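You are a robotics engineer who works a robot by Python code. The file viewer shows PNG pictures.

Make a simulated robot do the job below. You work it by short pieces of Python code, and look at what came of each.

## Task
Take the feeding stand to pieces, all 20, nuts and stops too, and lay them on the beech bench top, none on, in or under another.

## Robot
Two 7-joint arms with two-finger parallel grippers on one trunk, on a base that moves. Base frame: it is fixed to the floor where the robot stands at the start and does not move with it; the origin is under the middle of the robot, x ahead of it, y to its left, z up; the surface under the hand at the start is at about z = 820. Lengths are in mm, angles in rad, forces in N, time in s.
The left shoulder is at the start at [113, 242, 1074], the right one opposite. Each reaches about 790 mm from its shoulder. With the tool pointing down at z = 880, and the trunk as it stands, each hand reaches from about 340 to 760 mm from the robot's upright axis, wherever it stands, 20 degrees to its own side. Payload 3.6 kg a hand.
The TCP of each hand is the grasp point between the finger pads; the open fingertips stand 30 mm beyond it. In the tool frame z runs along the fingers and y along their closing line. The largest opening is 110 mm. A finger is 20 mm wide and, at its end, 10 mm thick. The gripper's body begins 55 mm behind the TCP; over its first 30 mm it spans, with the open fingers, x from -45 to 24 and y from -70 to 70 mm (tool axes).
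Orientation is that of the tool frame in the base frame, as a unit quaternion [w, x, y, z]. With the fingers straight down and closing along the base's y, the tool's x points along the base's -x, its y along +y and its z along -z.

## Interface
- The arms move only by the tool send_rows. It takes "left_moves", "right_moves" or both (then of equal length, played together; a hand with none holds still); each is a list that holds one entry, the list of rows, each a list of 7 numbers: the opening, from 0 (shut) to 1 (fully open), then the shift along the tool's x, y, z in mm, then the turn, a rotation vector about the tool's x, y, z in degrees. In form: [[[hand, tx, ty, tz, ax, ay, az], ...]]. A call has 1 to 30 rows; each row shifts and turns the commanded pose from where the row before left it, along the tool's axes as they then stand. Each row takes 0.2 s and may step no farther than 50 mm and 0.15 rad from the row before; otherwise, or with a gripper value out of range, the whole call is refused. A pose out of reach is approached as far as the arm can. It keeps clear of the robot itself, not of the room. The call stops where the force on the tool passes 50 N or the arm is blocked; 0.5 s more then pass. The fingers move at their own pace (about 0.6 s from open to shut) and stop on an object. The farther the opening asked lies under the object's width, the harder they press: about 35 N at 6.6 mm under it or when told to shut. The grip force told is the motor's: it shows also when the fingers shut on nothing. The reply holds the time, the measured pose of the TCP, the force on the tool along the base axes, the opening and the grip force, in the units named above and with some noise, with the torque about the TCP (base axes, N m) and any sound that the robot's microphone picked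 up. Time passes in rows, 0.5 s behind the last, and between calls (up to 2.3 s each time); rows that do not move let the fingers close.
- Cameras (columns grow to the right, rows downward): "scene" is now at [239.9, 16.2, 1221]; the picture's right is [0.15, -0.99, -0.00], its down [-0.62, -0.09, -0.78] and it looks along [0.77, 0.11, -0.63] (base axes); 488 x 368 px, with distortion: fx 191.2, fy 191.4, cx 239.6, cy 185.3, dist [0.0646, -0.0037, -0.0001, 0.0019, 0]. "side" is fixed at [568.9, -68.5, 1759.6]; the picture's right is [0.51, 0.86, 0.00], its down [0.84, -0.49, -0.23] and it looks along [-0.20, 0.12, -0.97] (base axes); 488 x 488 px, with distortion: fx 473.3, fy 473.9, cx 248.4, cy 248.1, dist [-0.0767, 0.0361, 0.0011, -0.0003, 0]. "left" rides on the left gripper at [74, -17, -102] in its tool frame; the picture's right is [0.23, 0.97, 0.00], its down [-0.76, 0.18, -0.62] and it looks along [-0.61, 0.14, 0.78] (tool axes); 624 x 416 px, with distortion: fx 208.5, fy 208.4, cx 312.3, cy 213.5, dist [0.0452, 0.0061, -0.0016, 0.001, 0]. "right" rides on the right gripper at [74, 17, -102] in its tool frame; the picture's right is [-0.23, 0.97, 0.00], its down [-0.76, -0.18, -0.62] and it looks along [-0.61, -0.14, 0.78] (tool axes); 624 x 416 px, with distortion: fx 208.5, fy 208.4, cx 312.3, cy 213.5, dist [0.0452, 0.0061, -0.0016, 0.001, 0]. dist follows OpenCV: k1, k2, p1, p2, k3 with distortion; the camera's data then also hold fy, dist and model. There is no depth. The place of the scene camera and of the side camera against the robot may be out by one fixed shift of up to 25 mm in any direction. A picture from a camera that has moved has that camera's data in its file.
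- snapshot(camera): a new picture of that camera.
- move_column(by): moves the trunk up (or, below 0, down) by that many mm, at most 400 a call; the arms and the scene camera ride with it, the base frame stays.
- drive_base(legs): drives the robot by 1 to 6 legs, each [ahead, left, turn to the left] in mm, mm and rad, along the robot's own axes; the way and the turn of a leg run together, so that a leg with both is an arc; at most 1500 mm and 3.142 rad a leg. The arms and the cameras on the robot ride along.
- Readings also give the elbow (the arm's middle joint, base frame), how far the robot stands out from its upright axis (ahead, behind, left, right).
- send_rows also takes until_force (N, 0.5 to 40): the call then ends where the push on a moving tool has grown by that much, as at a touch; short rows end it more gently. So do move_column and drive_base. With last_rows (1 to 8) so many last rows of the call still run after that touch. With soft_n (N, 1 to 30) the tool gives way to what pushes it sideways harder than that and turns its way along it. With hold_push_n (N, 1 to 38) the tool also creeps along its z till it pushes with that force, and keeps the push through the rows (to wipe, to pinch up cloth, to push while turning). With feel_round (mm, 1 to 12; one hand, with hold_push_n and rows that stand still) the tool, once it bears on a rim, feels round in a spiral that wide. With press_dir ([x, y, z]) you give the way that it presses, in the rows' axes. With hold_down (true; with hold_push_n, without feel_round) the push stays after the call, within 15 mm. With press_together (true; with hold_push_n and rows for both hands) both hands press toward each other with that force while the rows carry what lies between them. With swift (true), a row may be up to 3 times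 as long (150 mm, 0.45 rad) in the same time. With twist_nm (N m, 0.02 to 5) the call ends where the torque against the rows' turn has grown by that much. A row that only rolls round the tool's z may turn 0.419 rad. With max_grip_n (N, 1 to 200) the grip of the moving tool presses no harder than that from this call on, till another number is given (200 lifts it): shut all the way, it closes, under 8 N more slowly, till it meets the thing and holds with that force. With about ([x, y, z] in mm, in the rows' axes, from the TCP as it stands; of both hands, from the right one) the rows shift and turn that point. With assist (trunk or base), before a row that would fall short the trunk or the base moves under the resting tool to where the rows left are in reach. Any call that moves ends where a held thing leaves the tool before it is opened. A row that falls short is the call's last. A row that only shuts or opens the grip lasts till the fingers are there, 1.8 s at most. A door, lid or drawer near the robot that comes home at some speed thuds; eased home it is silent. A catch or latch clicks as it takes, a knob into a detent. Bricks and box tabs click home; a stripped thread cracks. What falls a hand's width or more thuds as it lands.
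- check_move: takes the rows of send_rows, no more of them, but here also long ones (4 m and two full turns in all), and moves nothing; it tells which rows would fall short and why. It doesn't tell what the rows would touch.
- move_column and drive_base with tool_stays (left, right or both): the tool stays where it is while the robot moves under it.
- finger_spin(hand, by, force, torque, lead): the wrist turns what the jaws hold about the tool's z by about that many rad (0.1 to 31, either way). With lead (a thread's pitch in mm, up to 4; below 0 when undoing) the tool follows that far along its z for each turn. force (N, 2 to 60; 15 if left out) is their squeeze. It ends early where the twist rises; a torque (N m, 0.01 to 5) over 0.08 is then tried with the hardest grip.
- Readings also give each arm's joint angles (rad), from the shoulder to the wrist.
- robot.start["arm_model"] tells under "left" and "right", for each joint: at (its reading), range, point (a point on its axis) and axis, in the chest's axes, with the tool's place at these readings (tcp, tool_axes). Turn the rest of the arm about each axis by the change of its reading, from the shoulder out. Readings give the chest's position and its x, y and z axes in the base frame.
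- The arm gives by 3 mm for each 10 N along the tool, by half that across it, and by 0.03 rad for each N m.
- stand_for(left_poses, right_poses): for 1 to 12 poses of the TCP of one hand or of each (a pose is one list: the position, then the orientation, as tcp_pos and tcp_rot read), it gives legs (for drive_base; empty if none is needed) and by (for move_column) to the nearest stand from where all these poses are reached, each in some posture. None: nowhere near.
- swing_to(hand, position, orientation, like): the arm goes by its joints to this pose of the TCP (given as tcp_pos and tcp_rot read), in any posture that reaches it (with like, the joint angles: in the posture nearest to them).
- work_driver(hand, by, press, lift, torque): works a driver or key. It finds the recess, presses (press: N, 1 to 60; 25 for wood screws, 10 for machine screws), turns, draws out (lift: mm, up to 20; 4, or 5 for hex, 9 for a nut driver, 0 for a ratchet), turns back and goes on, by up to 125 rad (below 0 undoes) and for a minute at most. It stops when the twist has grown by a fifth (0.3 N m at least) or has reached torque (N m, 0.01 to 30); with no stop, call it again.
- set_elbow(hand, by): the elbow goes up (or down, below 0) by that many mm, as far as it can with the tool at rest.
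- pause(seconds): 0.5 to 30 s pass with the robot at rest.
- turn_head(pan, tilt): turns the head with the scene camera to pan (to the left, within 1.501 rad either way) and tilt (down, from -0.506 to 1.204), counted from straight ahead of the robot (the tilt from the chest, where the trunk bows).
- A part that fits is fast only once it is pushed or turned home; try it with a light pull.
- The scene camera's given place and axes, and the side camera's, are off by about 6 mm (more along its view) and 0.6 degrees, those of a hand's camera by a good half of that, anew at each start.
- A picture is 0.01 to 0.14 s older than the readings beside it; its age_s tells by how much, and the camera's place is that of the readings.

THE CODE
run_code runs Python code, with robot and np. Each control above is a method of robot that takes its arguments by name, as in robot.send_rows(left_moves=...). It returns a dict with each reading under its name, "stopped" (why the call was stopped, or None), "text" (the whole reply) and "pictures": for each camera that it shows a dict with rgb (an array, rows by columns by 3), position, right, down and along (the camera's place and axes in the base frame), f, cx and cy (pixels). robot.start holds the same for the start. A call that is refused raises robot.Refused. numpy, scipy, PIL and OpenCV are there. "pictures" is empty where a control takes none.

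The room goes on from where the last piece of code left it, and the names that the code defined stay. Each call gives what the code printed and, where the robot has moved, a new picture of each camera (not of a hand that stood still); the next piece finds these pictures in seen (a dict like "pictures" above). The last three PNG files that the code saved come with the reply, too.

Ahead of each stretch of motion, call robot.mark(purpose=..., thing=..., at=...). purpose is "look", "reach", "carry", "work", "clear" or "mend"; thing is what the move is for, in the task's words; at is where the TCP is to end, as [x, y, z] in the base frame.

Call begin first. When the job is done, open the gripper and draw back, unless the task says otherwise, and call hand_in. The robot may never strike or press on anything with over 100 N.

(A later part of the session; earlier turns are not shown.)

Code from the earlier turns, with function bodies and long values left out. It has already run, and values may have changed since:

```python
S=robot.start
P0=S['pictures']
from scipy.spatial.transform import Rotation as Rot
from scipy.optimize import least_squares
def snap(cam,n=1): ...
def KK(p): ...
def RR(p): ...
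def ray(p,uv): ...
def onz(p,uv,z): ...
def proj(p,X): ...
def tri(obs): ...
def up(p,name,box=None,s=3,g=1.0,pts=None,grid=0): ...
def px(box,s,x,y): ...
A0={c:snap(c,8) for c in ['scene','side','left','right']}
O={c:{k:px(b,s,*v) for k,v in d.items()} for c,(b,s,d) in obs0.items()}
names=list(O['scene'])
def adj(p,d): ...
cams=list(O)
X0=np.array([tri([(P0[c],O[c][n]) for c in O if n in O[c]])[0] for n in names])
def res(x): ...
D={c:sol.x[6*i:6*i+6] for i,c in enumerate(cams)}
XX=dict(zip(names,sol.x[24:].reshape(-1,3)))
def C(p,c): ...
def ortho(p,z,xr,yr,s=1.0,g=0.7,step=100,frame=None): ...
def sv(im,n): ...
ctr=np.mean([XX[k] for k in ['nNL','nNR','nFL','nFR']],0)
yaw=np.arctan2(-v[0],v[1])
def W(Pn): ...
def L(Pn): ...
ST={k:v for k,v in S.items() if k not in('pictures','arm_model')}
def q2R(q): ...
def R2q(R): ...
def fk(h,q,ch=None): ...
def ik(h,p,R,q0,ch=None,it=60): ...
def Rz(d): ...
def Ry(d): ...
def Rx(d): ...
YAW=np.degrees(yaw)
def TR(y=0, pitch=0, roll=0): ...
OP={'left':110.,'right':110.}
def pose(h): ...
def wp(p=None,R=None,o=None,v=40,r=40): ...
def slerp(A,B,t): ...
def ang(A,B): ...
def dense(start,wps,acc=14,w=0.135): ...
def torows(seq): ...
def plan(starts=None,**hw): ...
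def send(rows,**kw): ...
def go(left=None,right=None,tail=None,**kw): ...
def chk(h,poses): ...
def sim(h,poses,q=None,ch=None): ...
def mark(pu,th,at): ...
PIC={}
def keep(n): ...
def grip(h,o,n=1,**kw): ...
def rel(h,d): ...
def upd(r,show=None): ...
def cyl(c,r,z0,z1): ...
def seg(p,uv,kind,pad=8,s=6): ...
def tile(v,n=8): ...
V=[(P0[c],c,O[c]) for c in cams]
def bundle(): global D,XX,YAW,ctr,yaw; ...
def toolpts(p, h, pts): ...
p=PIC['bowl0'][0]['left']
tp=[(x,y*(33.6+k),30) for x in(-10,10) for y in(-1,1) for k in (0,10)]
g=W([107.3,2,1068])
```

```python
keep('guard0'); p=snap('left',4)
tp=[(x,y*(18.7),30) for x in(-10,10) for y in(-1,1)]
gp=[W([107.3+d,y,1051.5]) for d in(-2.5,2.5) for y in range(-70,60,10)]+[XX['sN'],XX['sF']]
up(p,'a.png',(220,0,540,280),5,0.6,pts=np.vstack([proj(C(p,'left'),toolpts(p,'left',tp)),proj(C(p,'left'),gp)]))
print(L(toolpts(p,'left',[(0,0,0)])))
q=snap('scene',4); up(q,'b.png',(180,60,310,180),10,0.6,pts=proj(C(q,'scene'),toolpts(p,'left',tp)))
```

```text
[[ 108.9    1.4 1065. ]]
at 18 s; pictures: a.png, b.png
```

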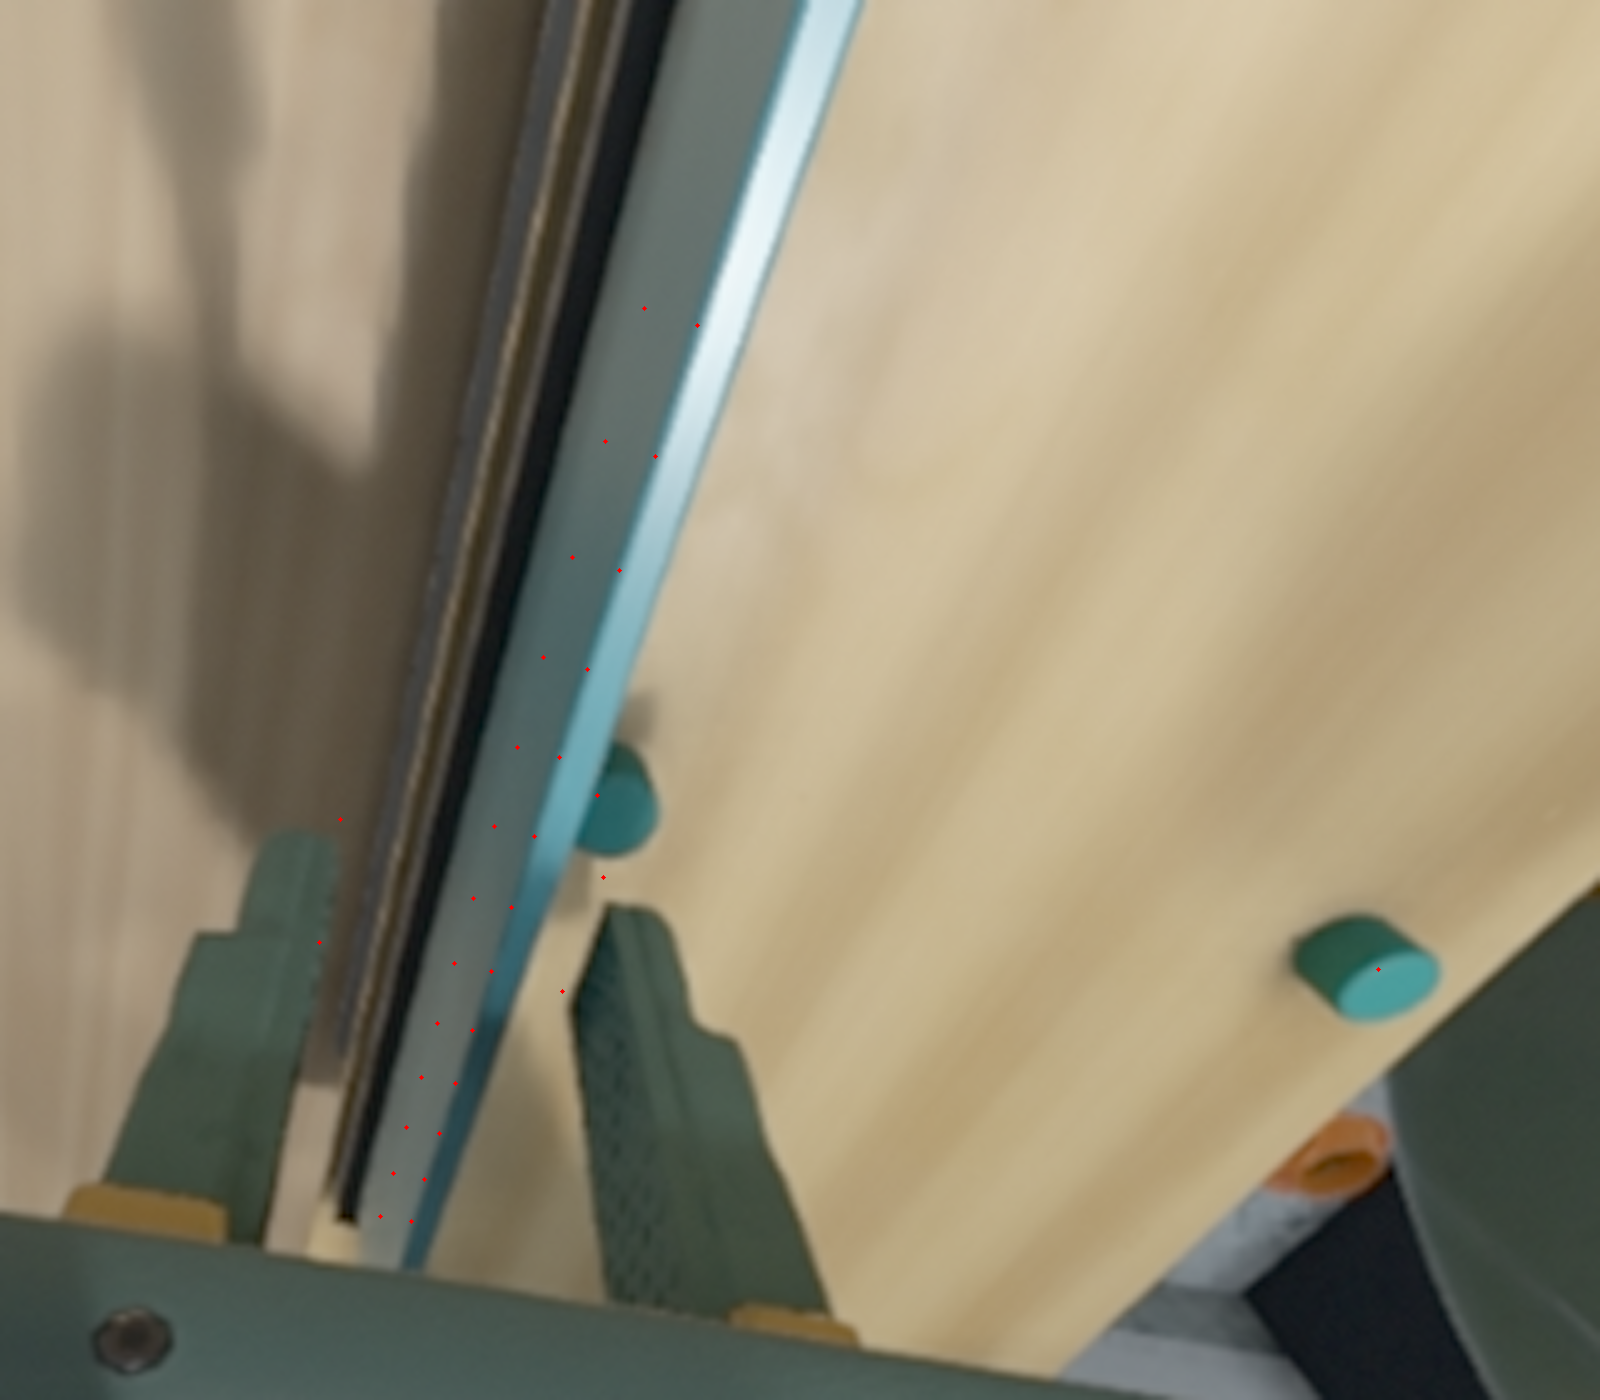

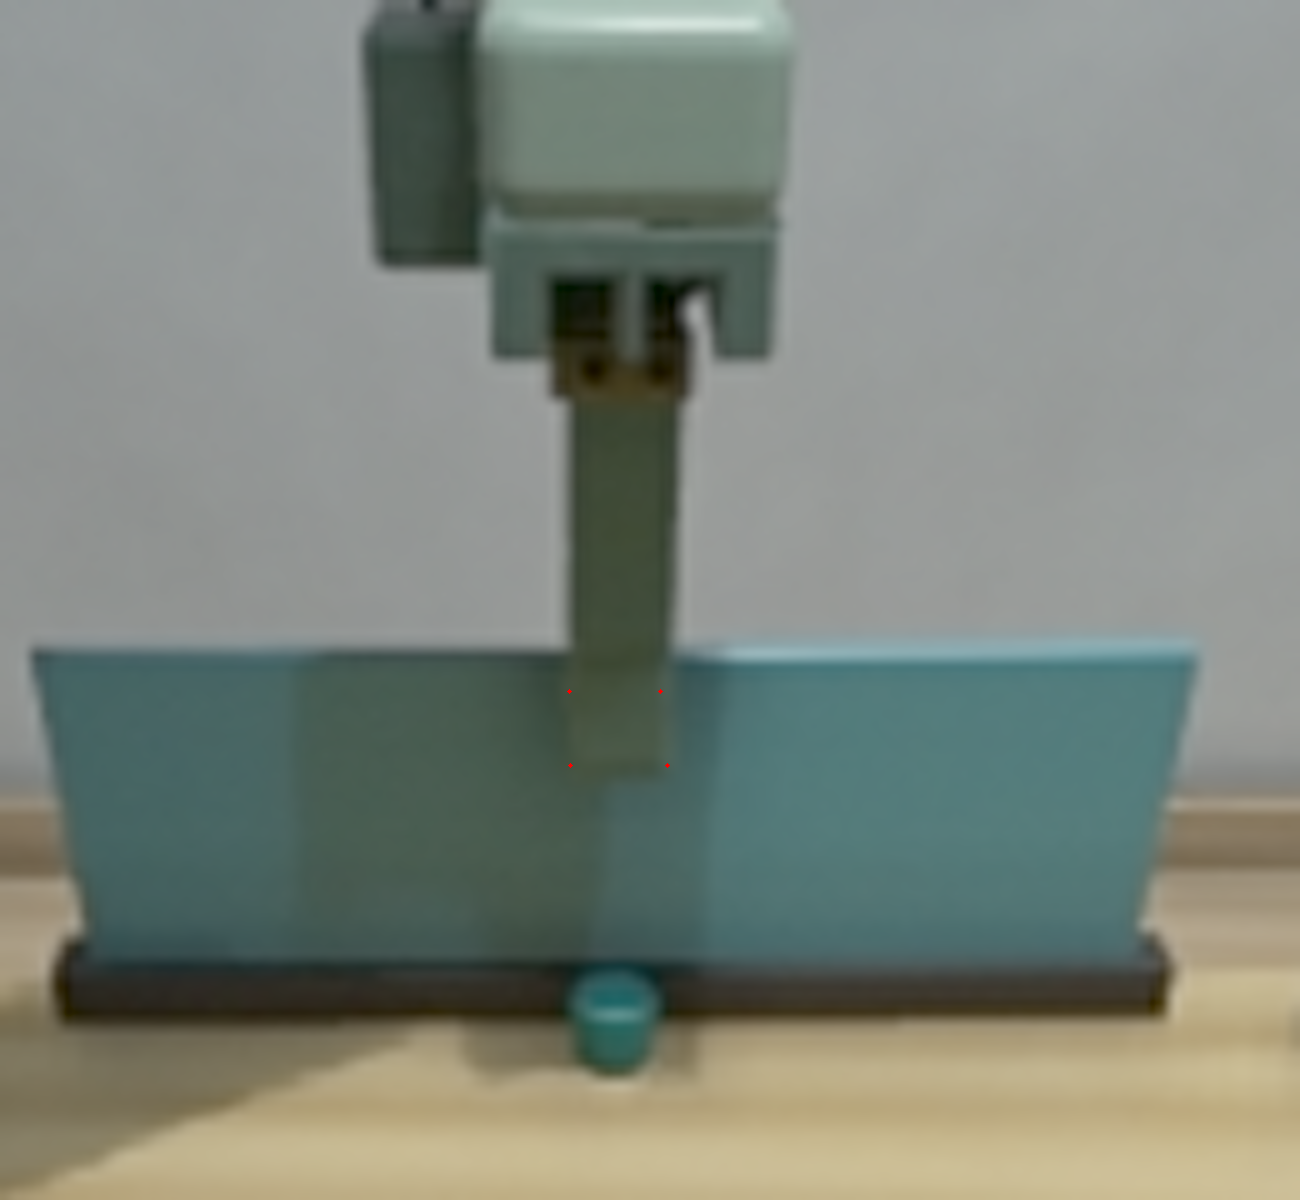

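```python
V.append((p,'left',{k:px((220,0),5,*v) for k,v in dict(sN=(1388,987),sF=(615,818)).items()}))
TIPS=[(p,'left',(0,-18.7,29.5),px((220,0),5,330,893)),(p,'left',(0,18.7,29.5),px((220,0),5,590,957)),
 (PIC['bowl0'][0]['left'],'left',(0,-33.6,29.5),px((190,130),6,449,265)),(PIC['bowl0'][0]['left'],'left',(0,33.6,29.5),px((190,130),6,998,387)),
 (A0['left'],'left',(0,-55,29.5),px((0,90),5,1163,397)),(P0['right'],'right',(0,55,29.5),px((300,0),5,455,832))]
def bundle():
    global D,XX
    nv=len(V)
    def res(x):
        r=[]; X=x[24:54].reshape(-1,3); E=x[54:].reshape(-1,6)
        for j,(p,c,o) in enumerate(V):
            i=cams.index(c); q=adj(p,x[6*i:6*i+6]+E[j])
            for n,uv in o.items(): r+=list((proj(q,X[names.index(n)])[0]-uv)/0.35)
            r+=list(E[j,:3]/0.6)+list(E[j,3:]/0.0015)
        for p,c,t,uv in TIPS:
            i=cams.index(c); r+=list((proj(adj(p,x[6*i:6*i+6]),toolpts(p,c,[t]))[0]-uv)/1.2)
        for i,c in enumerate(cams):
            d=x[6*i:6*i+6]; sp,sr=((12,0.007) if c in('scene','side') else (2.5,0.005))
            r+=list(d[:3]/sp)+list(d[3:]/sr)
        r+=list((X[:4,2]-X[:4,2].mean())/0.3)+list((X[4:8,2]-X[4:8,2].mean())/0.3)
        return np.array(r)
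    sol=least_squares(res,np.r_[np.zeros(24),X0.ravel(),np.zeros(6*nv)],x_scale='jac'); print(sol.cost,len(sol.fun)-len(sol.x))
    D={c:sol.x[6*i:6*i+6] for i,c in enumerate(cams)}
    for c in cams: print(c,RR(P0[c]).T@D[c][:3],np.degrees(D[c][3:]).round(2).tolist())
    XX=dict(zip(names,sol.x[24:54].reshape(-1,3)))
    sd=np.sqrt(np.diag(np.linalg.inv(sol.jac.T@sol.jac)))[24:54].reshape(-1,3)
    for n,s_ in zip(names,sd): print(n,L(XX[n]),s_)
bundle()
for uv in [(728,330),(583,762),(490,1030)]: print(L(onz(C(p,'left'),px((220,0),5,*uv),XX['gL'][2])))
```

```text
25.29094969868872 70
scene [ -5.7   0.4 -15.1] [0.03, 0.08, 0.31]
side [  0.7   0.5 -12.5] [0.11, -0.09, -0.02]
right [-1.8 -0.7  2.3] [-0.01, -0.19, -0.06]
left [-3.  -0.6 -2.1] [0.36, -0.36, 0.46]
nNL [-93.5 172.9 983.2] [0.7 0.7 1.1]
nNR [ -92.4 -171.2  983.2] [0.8 0.8 1.1]
nFL [ 85.6 173.6 983.1] [0.8 0.8 1.1]
nFR [  87.9 -170.2  983. ] [1.  0.8 1.1]
sL [ -3.4 156.8 983.1] [0.7 0.7 1.1]
sR [  -2.2 -154.9  983.2] [0.8 0.7 1. ]
sN [-85.4   0.7 983.2] [0.6 0.5 1. ]
sF [ 79.5   1.6 983.3] [0.6 0.5 1. ]
gL [ 103.7  121.3 1051.7] [0.9 0.8 1.2]
gR [ 104.7 -118.1 1051.5] [1.  0.8 1.4]
[ 103.   -72.6 1051.7]
[ 102.9  -32.5 1051.7]
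[ 103.2    6.8 1051.7]
at 18 s; pictures: none, as the robot has not moved
```

```python
gx=W([103.2,1.5,1066])
ctr=np.mean([XX[k] for k in names[:8]],0); v=(XX['nNL']-XX['nNR']+XX['nFL']-XX['nFR']); yaw=np.arctan2(-v[0],v[1]); YAW=np.degrees(yaw); print(ctr,YAW,L(gx))
go(left=[wp(gx,TR(90),16,v=8)],tail={'left':0})
mark('work','splash guard',rel('left',[0,0,25]))
r=go(left=[wp(rel('left',[0,0,8]),v=3)],until_force=20)
```

```text
[511.7  54.2 983.2] 9.447345538463763 [ 106.2   -0.2 1066. ]
left t 19.4 L [ 106.7   -1.4 1067.4] ypr [90.2 -0.5  0. ] F [0.6, -0.2, -0.5] T [0.0, -0.02, -0.01] open 4.3 grip 35.0 q [2.15, 0.14, -1.5, 0.94, -2.23, 2.33, -1.43]
left t 20.5 L [ 107.    -2.7 1075.5] ypr [90.2 -0.5  0. ] F [0.6, 0.9, -1.5] T [0.0, -0.07, -0.03] open 4.3 grip 35.0 q [2.17, 0.13, -1.51, 0.92, -2.23, 2.34, -1.45]
at 21 s; pictures: scene, left, side
```

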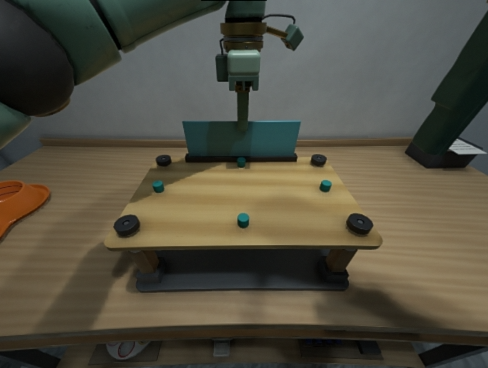

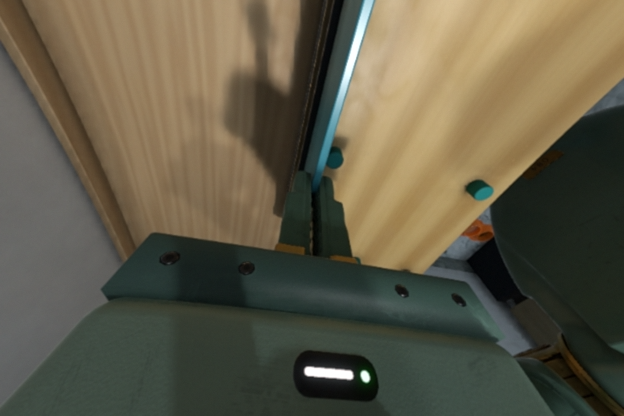

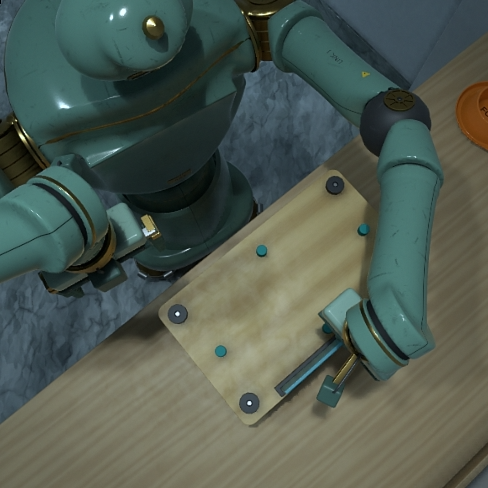

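```python
RG=TR(78,0,-66)
ws=[wp(W([107,-2,1108]),v=15,r=14),wp(W([140,200,1105]),TR(87,0,-12),v=40,r=80),wp(W([235,350,1000]),TR(80,0,-48),v=40,r=60),wp(W([272,350,910]),RG,v=30,r=20),wp(W([272,350,876]),v=20)]
chk('left',[(w['p'],w['R'] if w['R'] is not None else (pose('left')[1] if i==0 else RG)) for i,w in enumerate(ws)]+[(W([272,350,858]),RG)])
rows,seq=plan(left=ws); print(len(rows['left'])); t=robot.check_move(left_moves=[rows['left']])['text']; print(t)
if 'every row' in t:
    mark('carry','splash guard',W([272,350,863]))
    r=send(rows)
```

```text
every row is in reach
19
every row is in reach
left t 24.7 L [273.1 350.8 876.3] ypr [ 77.7   0.4 -65.9] F [-0.1, 0.8, -0.9] T [-0.01, 0.07, -0.02] open 4.3 grip 35.4 q [1.22, 1.05, -1.05, 1.38, -2.49, 0.46, -1.12]
at 25 s; pictures: scene, left, side
```

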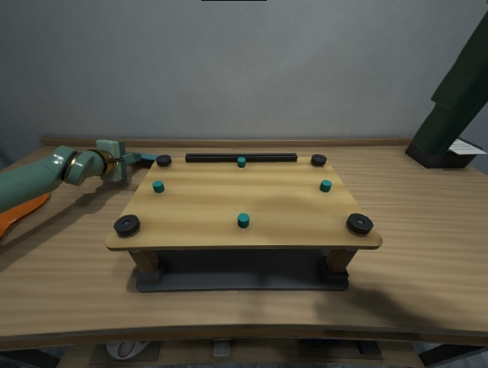

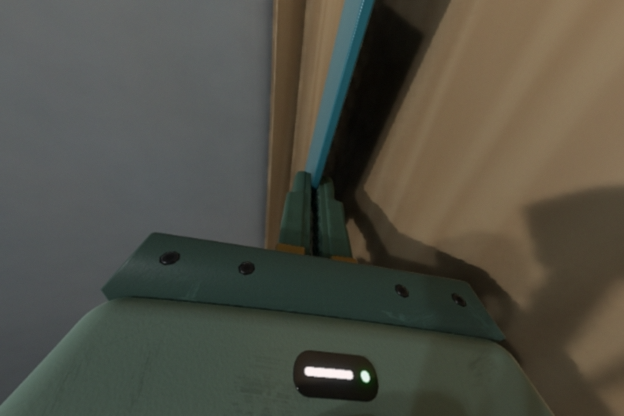

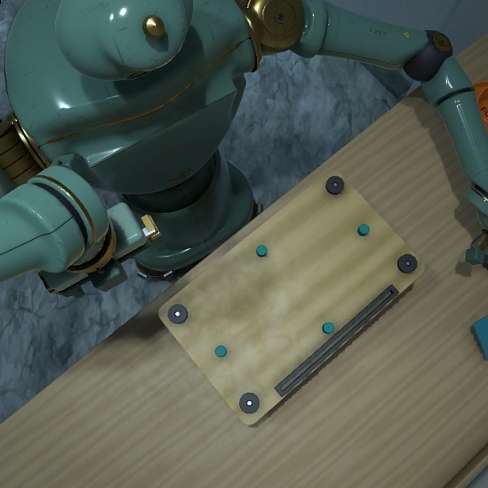

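```python
r=go(left=[wp(rel('left',[0,0,-17]),v=3)],until_force=2.5)
```

```text
left t 26.8 L [272.9 350.  860.6] ypr [ 77.7  -0.1 -66.4] F [0.5, -0.5, -0.1] T [-0.04, -0.04, 0.0] open 4.3 grip 35.0 q [1.18, 1.03, -1.03, 1.36, -2.52, 0.42, -1.09]
  stopped: stopped in row 7 (left hand): the force on the tool changed by as much as was asked; the commanded pose now lies on the row's line, as far along as the tool got ["stopped in row 7 (left hand): the force on the tool changed by as much as was asked; the commanded pose now lies on the row's line, as far along as the tool got"]
at 27 s; pictures: scene, left, side
```

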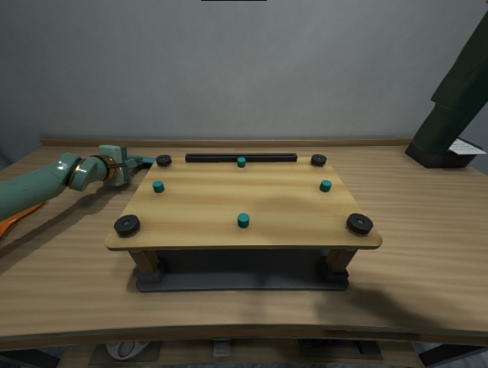

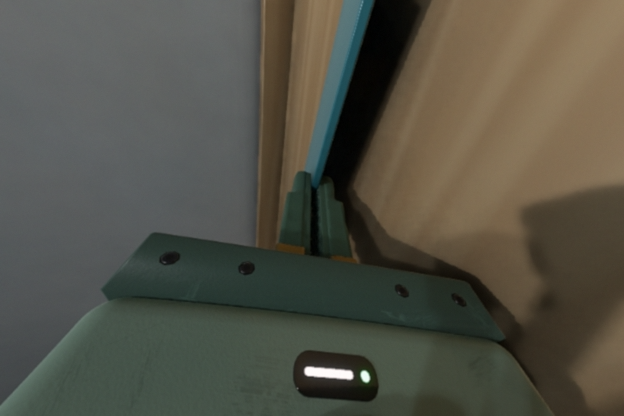

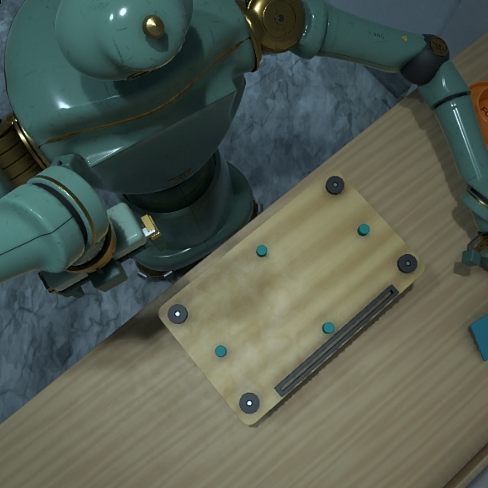

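```python
_u2=upd
def upd(r,show=None):
    r=dict(r); r['text']='\n'.join(l for l in r['text'].split('\n') if l!=r.get('stopped')); return _u2(r,show)
p0,R0=pose('left'); f=np.array([0,21,30.]); F0=p0+R0@f; print(F0)
back=-R0[:,2]*[1,1,0]; back/=np.linalg.norm(back)
R1=TR(78,0,-54); R2=TR(80,0,-40)
p1=F0+back*35+[0,0,1]-R1@f; p2=F0+back*70+[0,0,60]-R2@f
mark('clear','splash guard',p2)
rows,_=plan(starts={'left':(p0,R0,32.)},left=[wp(p1,R1,32,v=14,r=12),wp(p2,R2,v=30)])
rows['left']=[[o/110,0,0,0,0,0,0] for o in (14,23,32)]+rows['left']
r=send(rows)
```

```text
[742.6 443.3 829.3]
left t 29.3 L [219.  361.4 927.7] ypr [ 80.    0.3 -39.6] F [-0.3, -0.7, -0.1] T [-0.04, -0.01, -0.02] open 32.6 grip 0.1 q [1.58, 1.13, -1.22, 1.49, -2.26, 1.22, -1.54]
at 29 s; pictures: scene, left, side
```

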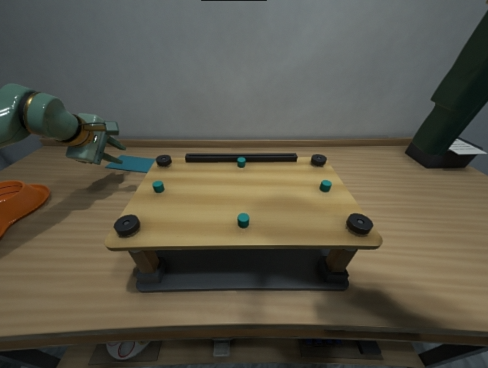

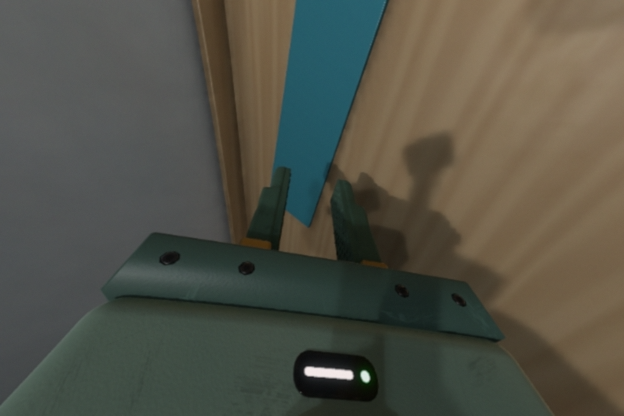

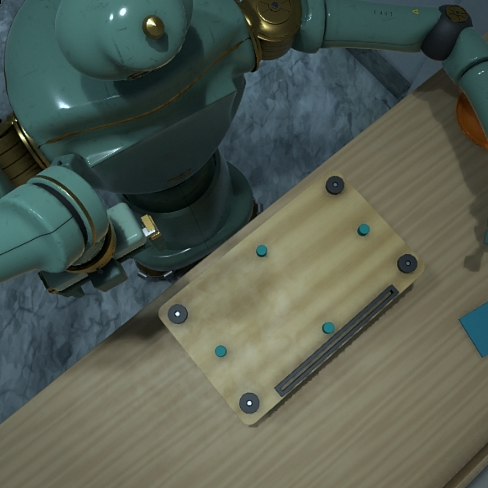

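```python
RC={h:q2R(ST[h+'_tcp_rot']) for h in OP}
def pose(h): return np.array(ST[h+'_tcp_pos'],float),RC[h]
def send(rows,**kw):
    n=len(next(iter(rows.values()))); parts=int(np.ceil(n/30)); m=int(np.ceil(n/parts))
    for i in range(0,n,m):
        r=robot.send_rows(**{h+'_moves':[v[i:i+m]] for h,v in rows.items()},**kw)
        upd(r,list(rows))
        for h,v in rows.items():
            OP[h]=v[i:i+m][-1][0]*110; R=RC[h]
            for row in v[i:i+m]: R=R@Rot.from_rotvec(np.radians(row[4:])).as_matrix()
            Rm=q2R(ST[h+'_tcp_rot']); RC[h]=slerp(R,Rm,0.25) if ang(R,Rm)<0.02 else Rm
        if r.get('stopped'): break
    return r
g=W([0,155.8,1003]); mark('reach','left stop',g)
r=go(left=[wp(W([130,310,1045]),TR(95,0,-18),v=40,r=70),wp(W([0,155.8,1048]),TR(110),40,v=40,r=22),wp(g,v=14)])
```

```text
left t 32.4 L [   1.9  157.  1004.4] ypr [110.   -0.1   0.2] F [0.4, 0.4, 0.6] T [-0.01, 0.0, -0.01] open 39.5 grip 0.1 q [1.92, 0.8, -1.28, 1.91, -2.3, 2.4, -0.82]
at 32 s; pictures: scene, left, side
```

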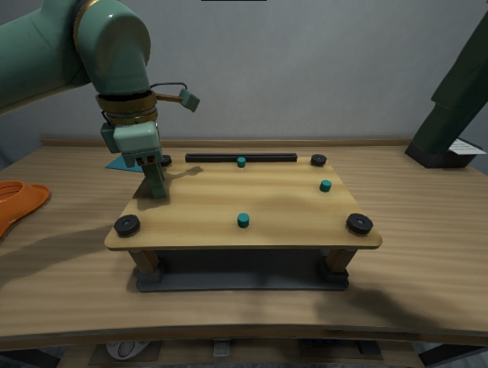

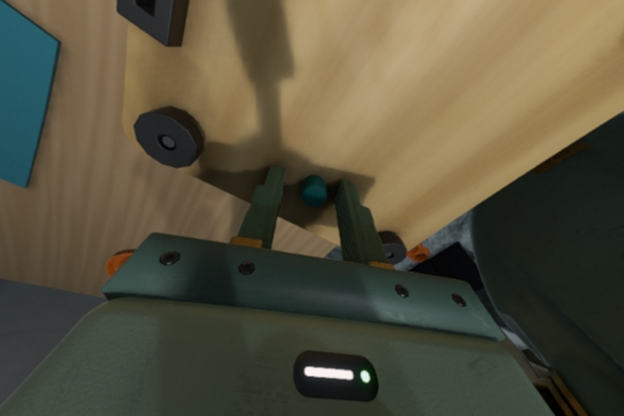

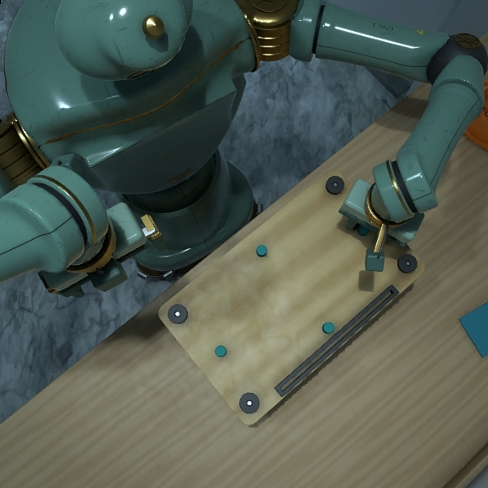

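```python
p=snap('left',4)
pts=np.vstack([cyl(XX['sL'],8.5,967.5,983.2)[::3],cyl(XX['nFL'],15,971,983.2)[::3],XX['nNL'],XX['nFL']])
up(p,'a.png',(120,90,420,280),6,0.5,pts=proj(C(p,'left'),pts))
print(L(toolpts(p,'left',[(0,0,0),(0,0,25)])))
```

```text
[[   1.6  155.6 1002.1]
 [   1.4  155.5  977.1]]
at 32 s; pictures: a.png
```

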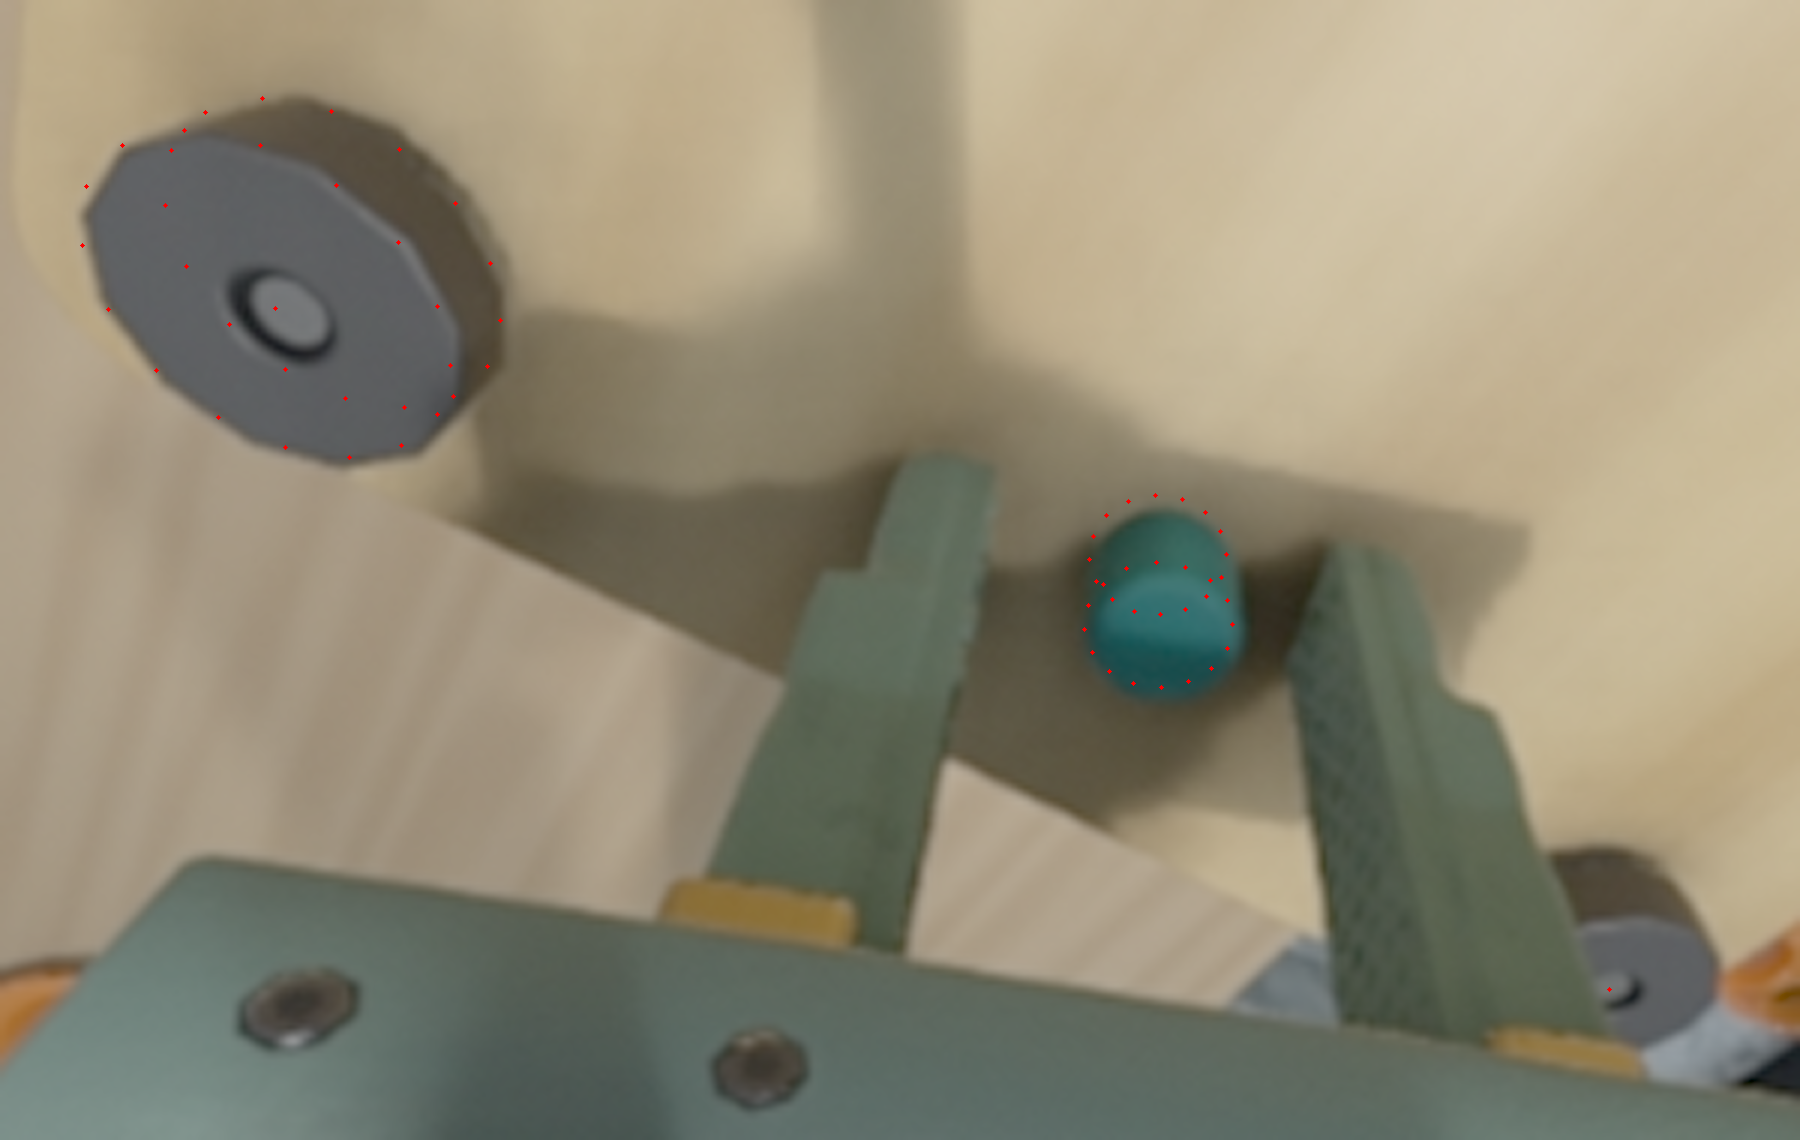

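```python
V.append((p,'left',{k:px((120,90),6,*v) for k,v in dict(sL=(1168,637),nFL=(281,316),nNL=(1613,994)).items()}))
def intool(p,h,uv,z):
    T=toolpts(p,h,np.vstack([[0,0,0],np.eye(3)])); R=(T[1:]-T[0]).T
    o,d=ray(C(p,h),uv); o=R.T@(o-T[0]); d=R.T@d; return o+d*(z-o[2])/d[2]
e=intool(p,'left',px((120,90),6,1168,637),20.1); print(e)
def trel(h,d): return pose(h)[0]+pose(h)[1]@np.array(d,float)
go(left=[wp(trel('left',[e[0],e[1],2.5]),o=26,v=6)],tail={'left':0})
mark('work','left stop',rel('left',[0,0,25]))
r=go(left=[wp(rel('left',[0,0,8]),v=3,r=2),wp(rel('left',[0,0,28]),v=5)],until_force=16)
```

```text
[-2.4  2.6 20.1]
left t 33.5 L [  -0.8  157.7 1001.6] ypr [110.   -0.2   0.3] F [0.7, -0.9, 1.3] T [0.0, -0.06, -0.04] open 16.5 grip 35.0 q [1.91, 0.81, -1.28, 1.92, -2.3, 2.4, -0.81]
left t 35.3 L [  -1.   156.7 1029.5] ypr [110.   -0.2   0.3] F [-0.2, -0.5, -0.5] T [-0.01, 0.04, 0.0] open 16.5 grip 34.7 q [1.99, 0.79, -1.29, 1.88, -2.27, 2.44, -0.85]
  stopped: None ['heard: pop']
at 35 s; pictures: scene, left, side
```

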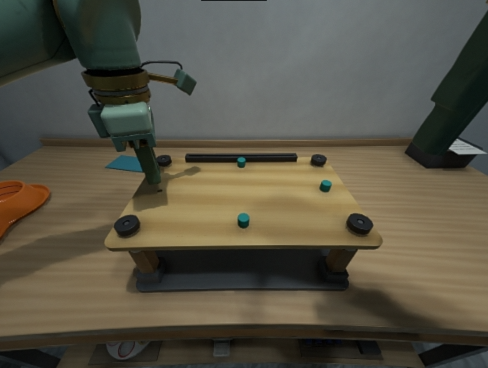

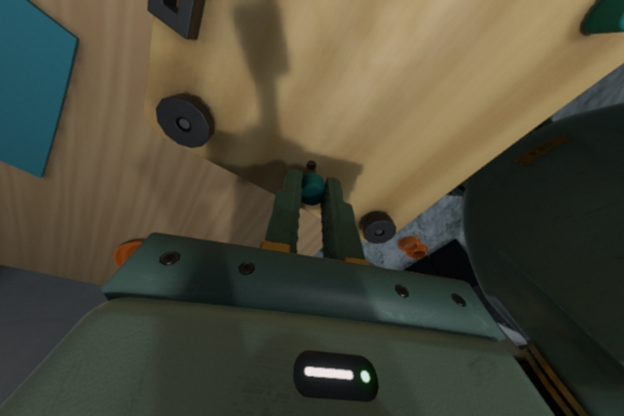

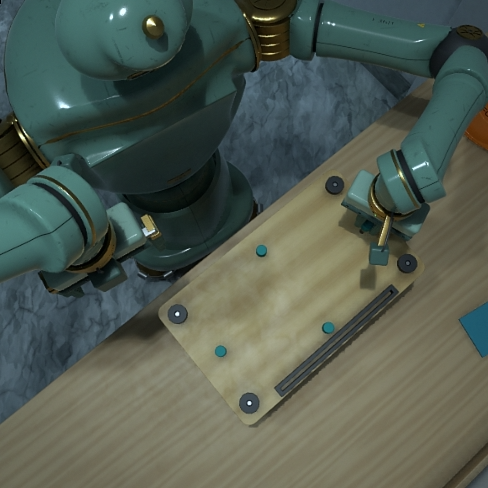

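```python
p=snap('left',4); q=snap('scene',6); w=snap('right',6)
up(p,'a.png',(270,140,360,220),10,0.5); up(q,'b.png',(130,160,185,205),18,0.5); up(w,'c.png',(560,100,624,170),12,0.5)
```

```text
at 35 s; pictures: a.png, b.png, c.png
```

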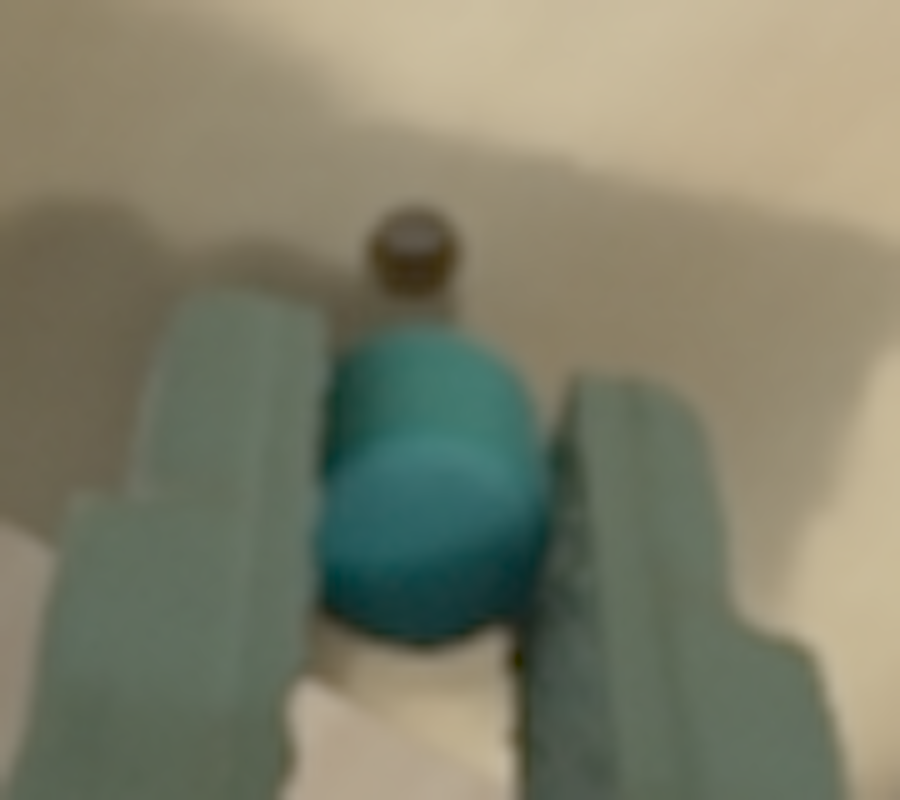

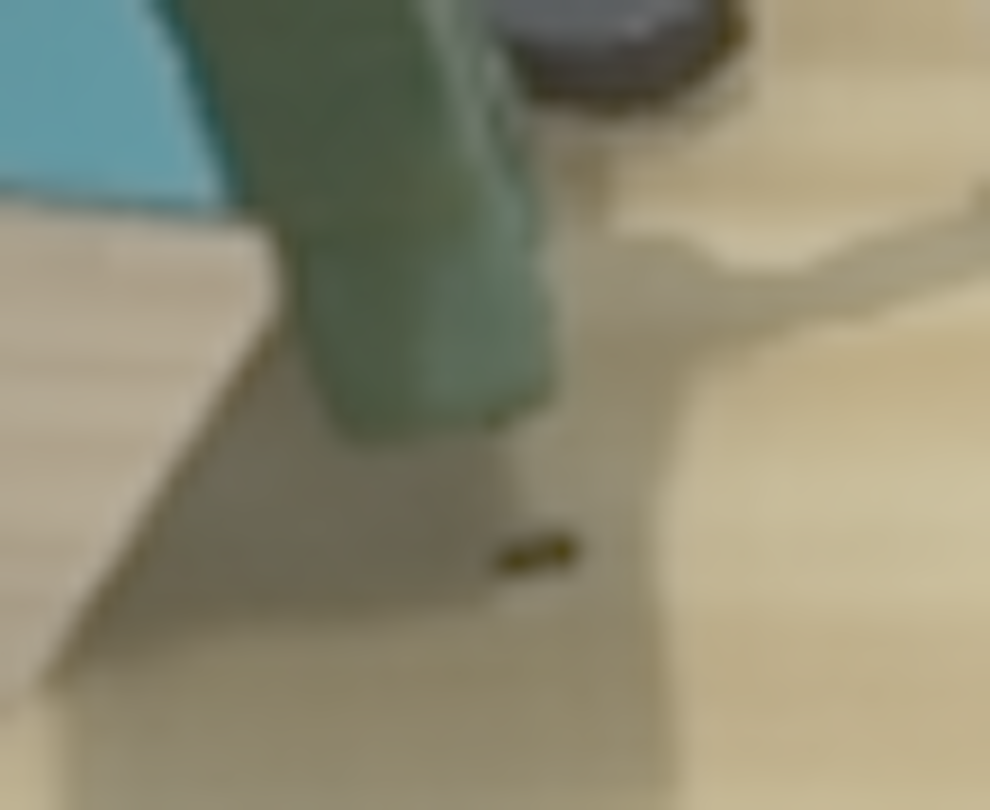

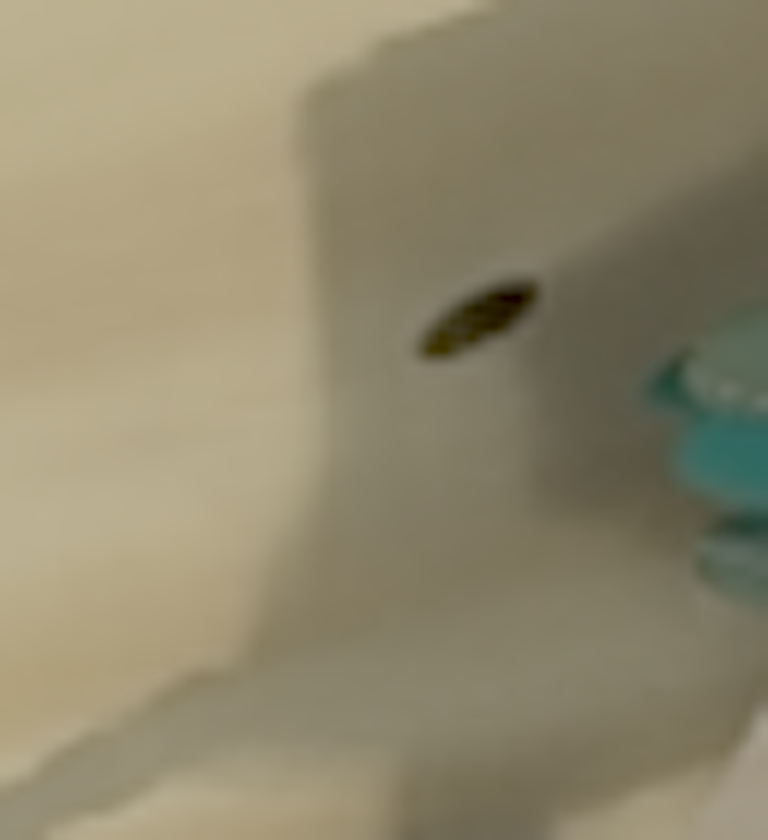

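```python
def carry(h,thing,xy,z,R,via=None,top=None):
    g=W([*xy,z]); mark('carry',thing,g)
    top=top or pose(h)[0][2]
    r=go(**{h:(via or [])+[wp(W([*xy,top]),R,v=40,r=60),wp(W([*xy,z+9]),v=32)]})
    if r['stopped']: return r
    return go(**{h:[wp(rel(h,[0,0,z-6-pose(h)[0][2]]),v=2.5)]},until_force=2.5)
r=carry('left','left stop',(160,430),859.5,TR(125))
```

```text
left t 38.7 L [160.1 431.6 868.1] ypr [124.9   0.1   0.2] F [-0.9, 0.9, 0.0] T [-0.01, 0.01, -0.03] open 16.5 grip 34.8 q [1.72, 0.98, -1.41, 1.02, -2.29, 1.94, -1.4]
left t 40.2 L [160.  432.1 861. ] ypr [124.9   0.1   0.2] F [-0.4, -0.3, 0.7] T [-0.04, 0.02, 0.0] open 16.5 grip 35.2 q [1.7, 0.98, -1.4, 1.01, -2.28, 1.92, -1.4]
  stopped: stopped in row 5 (left hand): the force on the tool changed by as much as was asked; the commanded pose now lies on the row's line, as far along as the tool got []
at 40 s; pictures: scene, left, side
```

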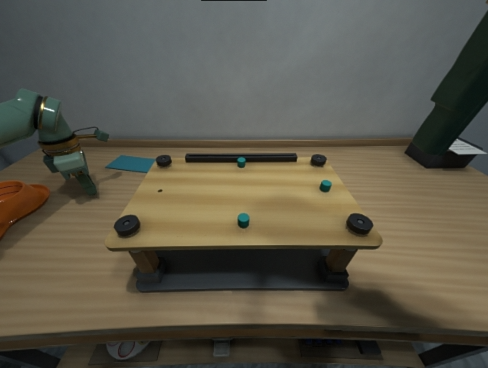

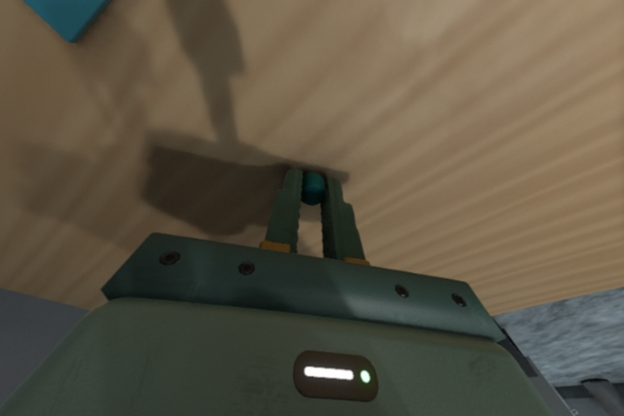

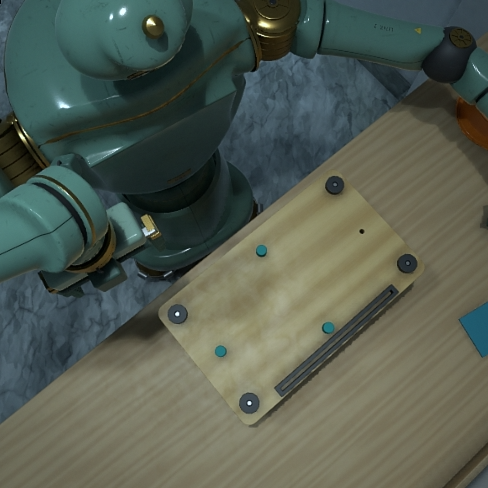

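```python
def release(h,thing,o=40):
    w=ST[h+'_opening']; mark('clear',thing,rel(h,[0,0,50]))
    return send({h:[[x/110,0,0,0,0,0,0] for x in (w-1,w+4,w+10,o)]})
release('left','left stop')
p=snap('left',2); up(p,'a.png',(250,130,380,230),6,0.5)
g=W([81.5,0,1001]); mark('reach','far stop',g)
r=go(left=[wp(rel('left',[0,0,190]),v=35,r=70),wp(W([81.5,0,1055]),TR(180),v=42,r=22),wp(W([81.5,0,1022]),v=14)])
p=snap('left',3)
up(p,'b.png',(220,110,400,230),6,0.5,pts=proj(C(p,'left'),cyl(XX['sF'],8.5,967.5,983.2)[::3]))
```

```text
left t 41.6 L [161.  430.8 860.6] ypr [125.3   0.1   0.3] F [0.5, -0.5, 0.4] T [-0.03, 0.03, 0.01] open 40.1 grip 0.0 q [1.7, 0.98, -1.4, 1.01, -2.29, 1.92, -1.39]
left t 46.0 L [  78.9    0.1 1021. ] ypr [179.7  -0.1  -0.3] F [0.1, -0.2, -0.8] T [0.04, -0.02, 0.03] open 40.1 grip 0.1 q [2.0, 0.23, -1.38, 1.22, -2.37, 2.34, 0.3]
at 46 s; pictures: scene, left, side, a.png, b.png
```

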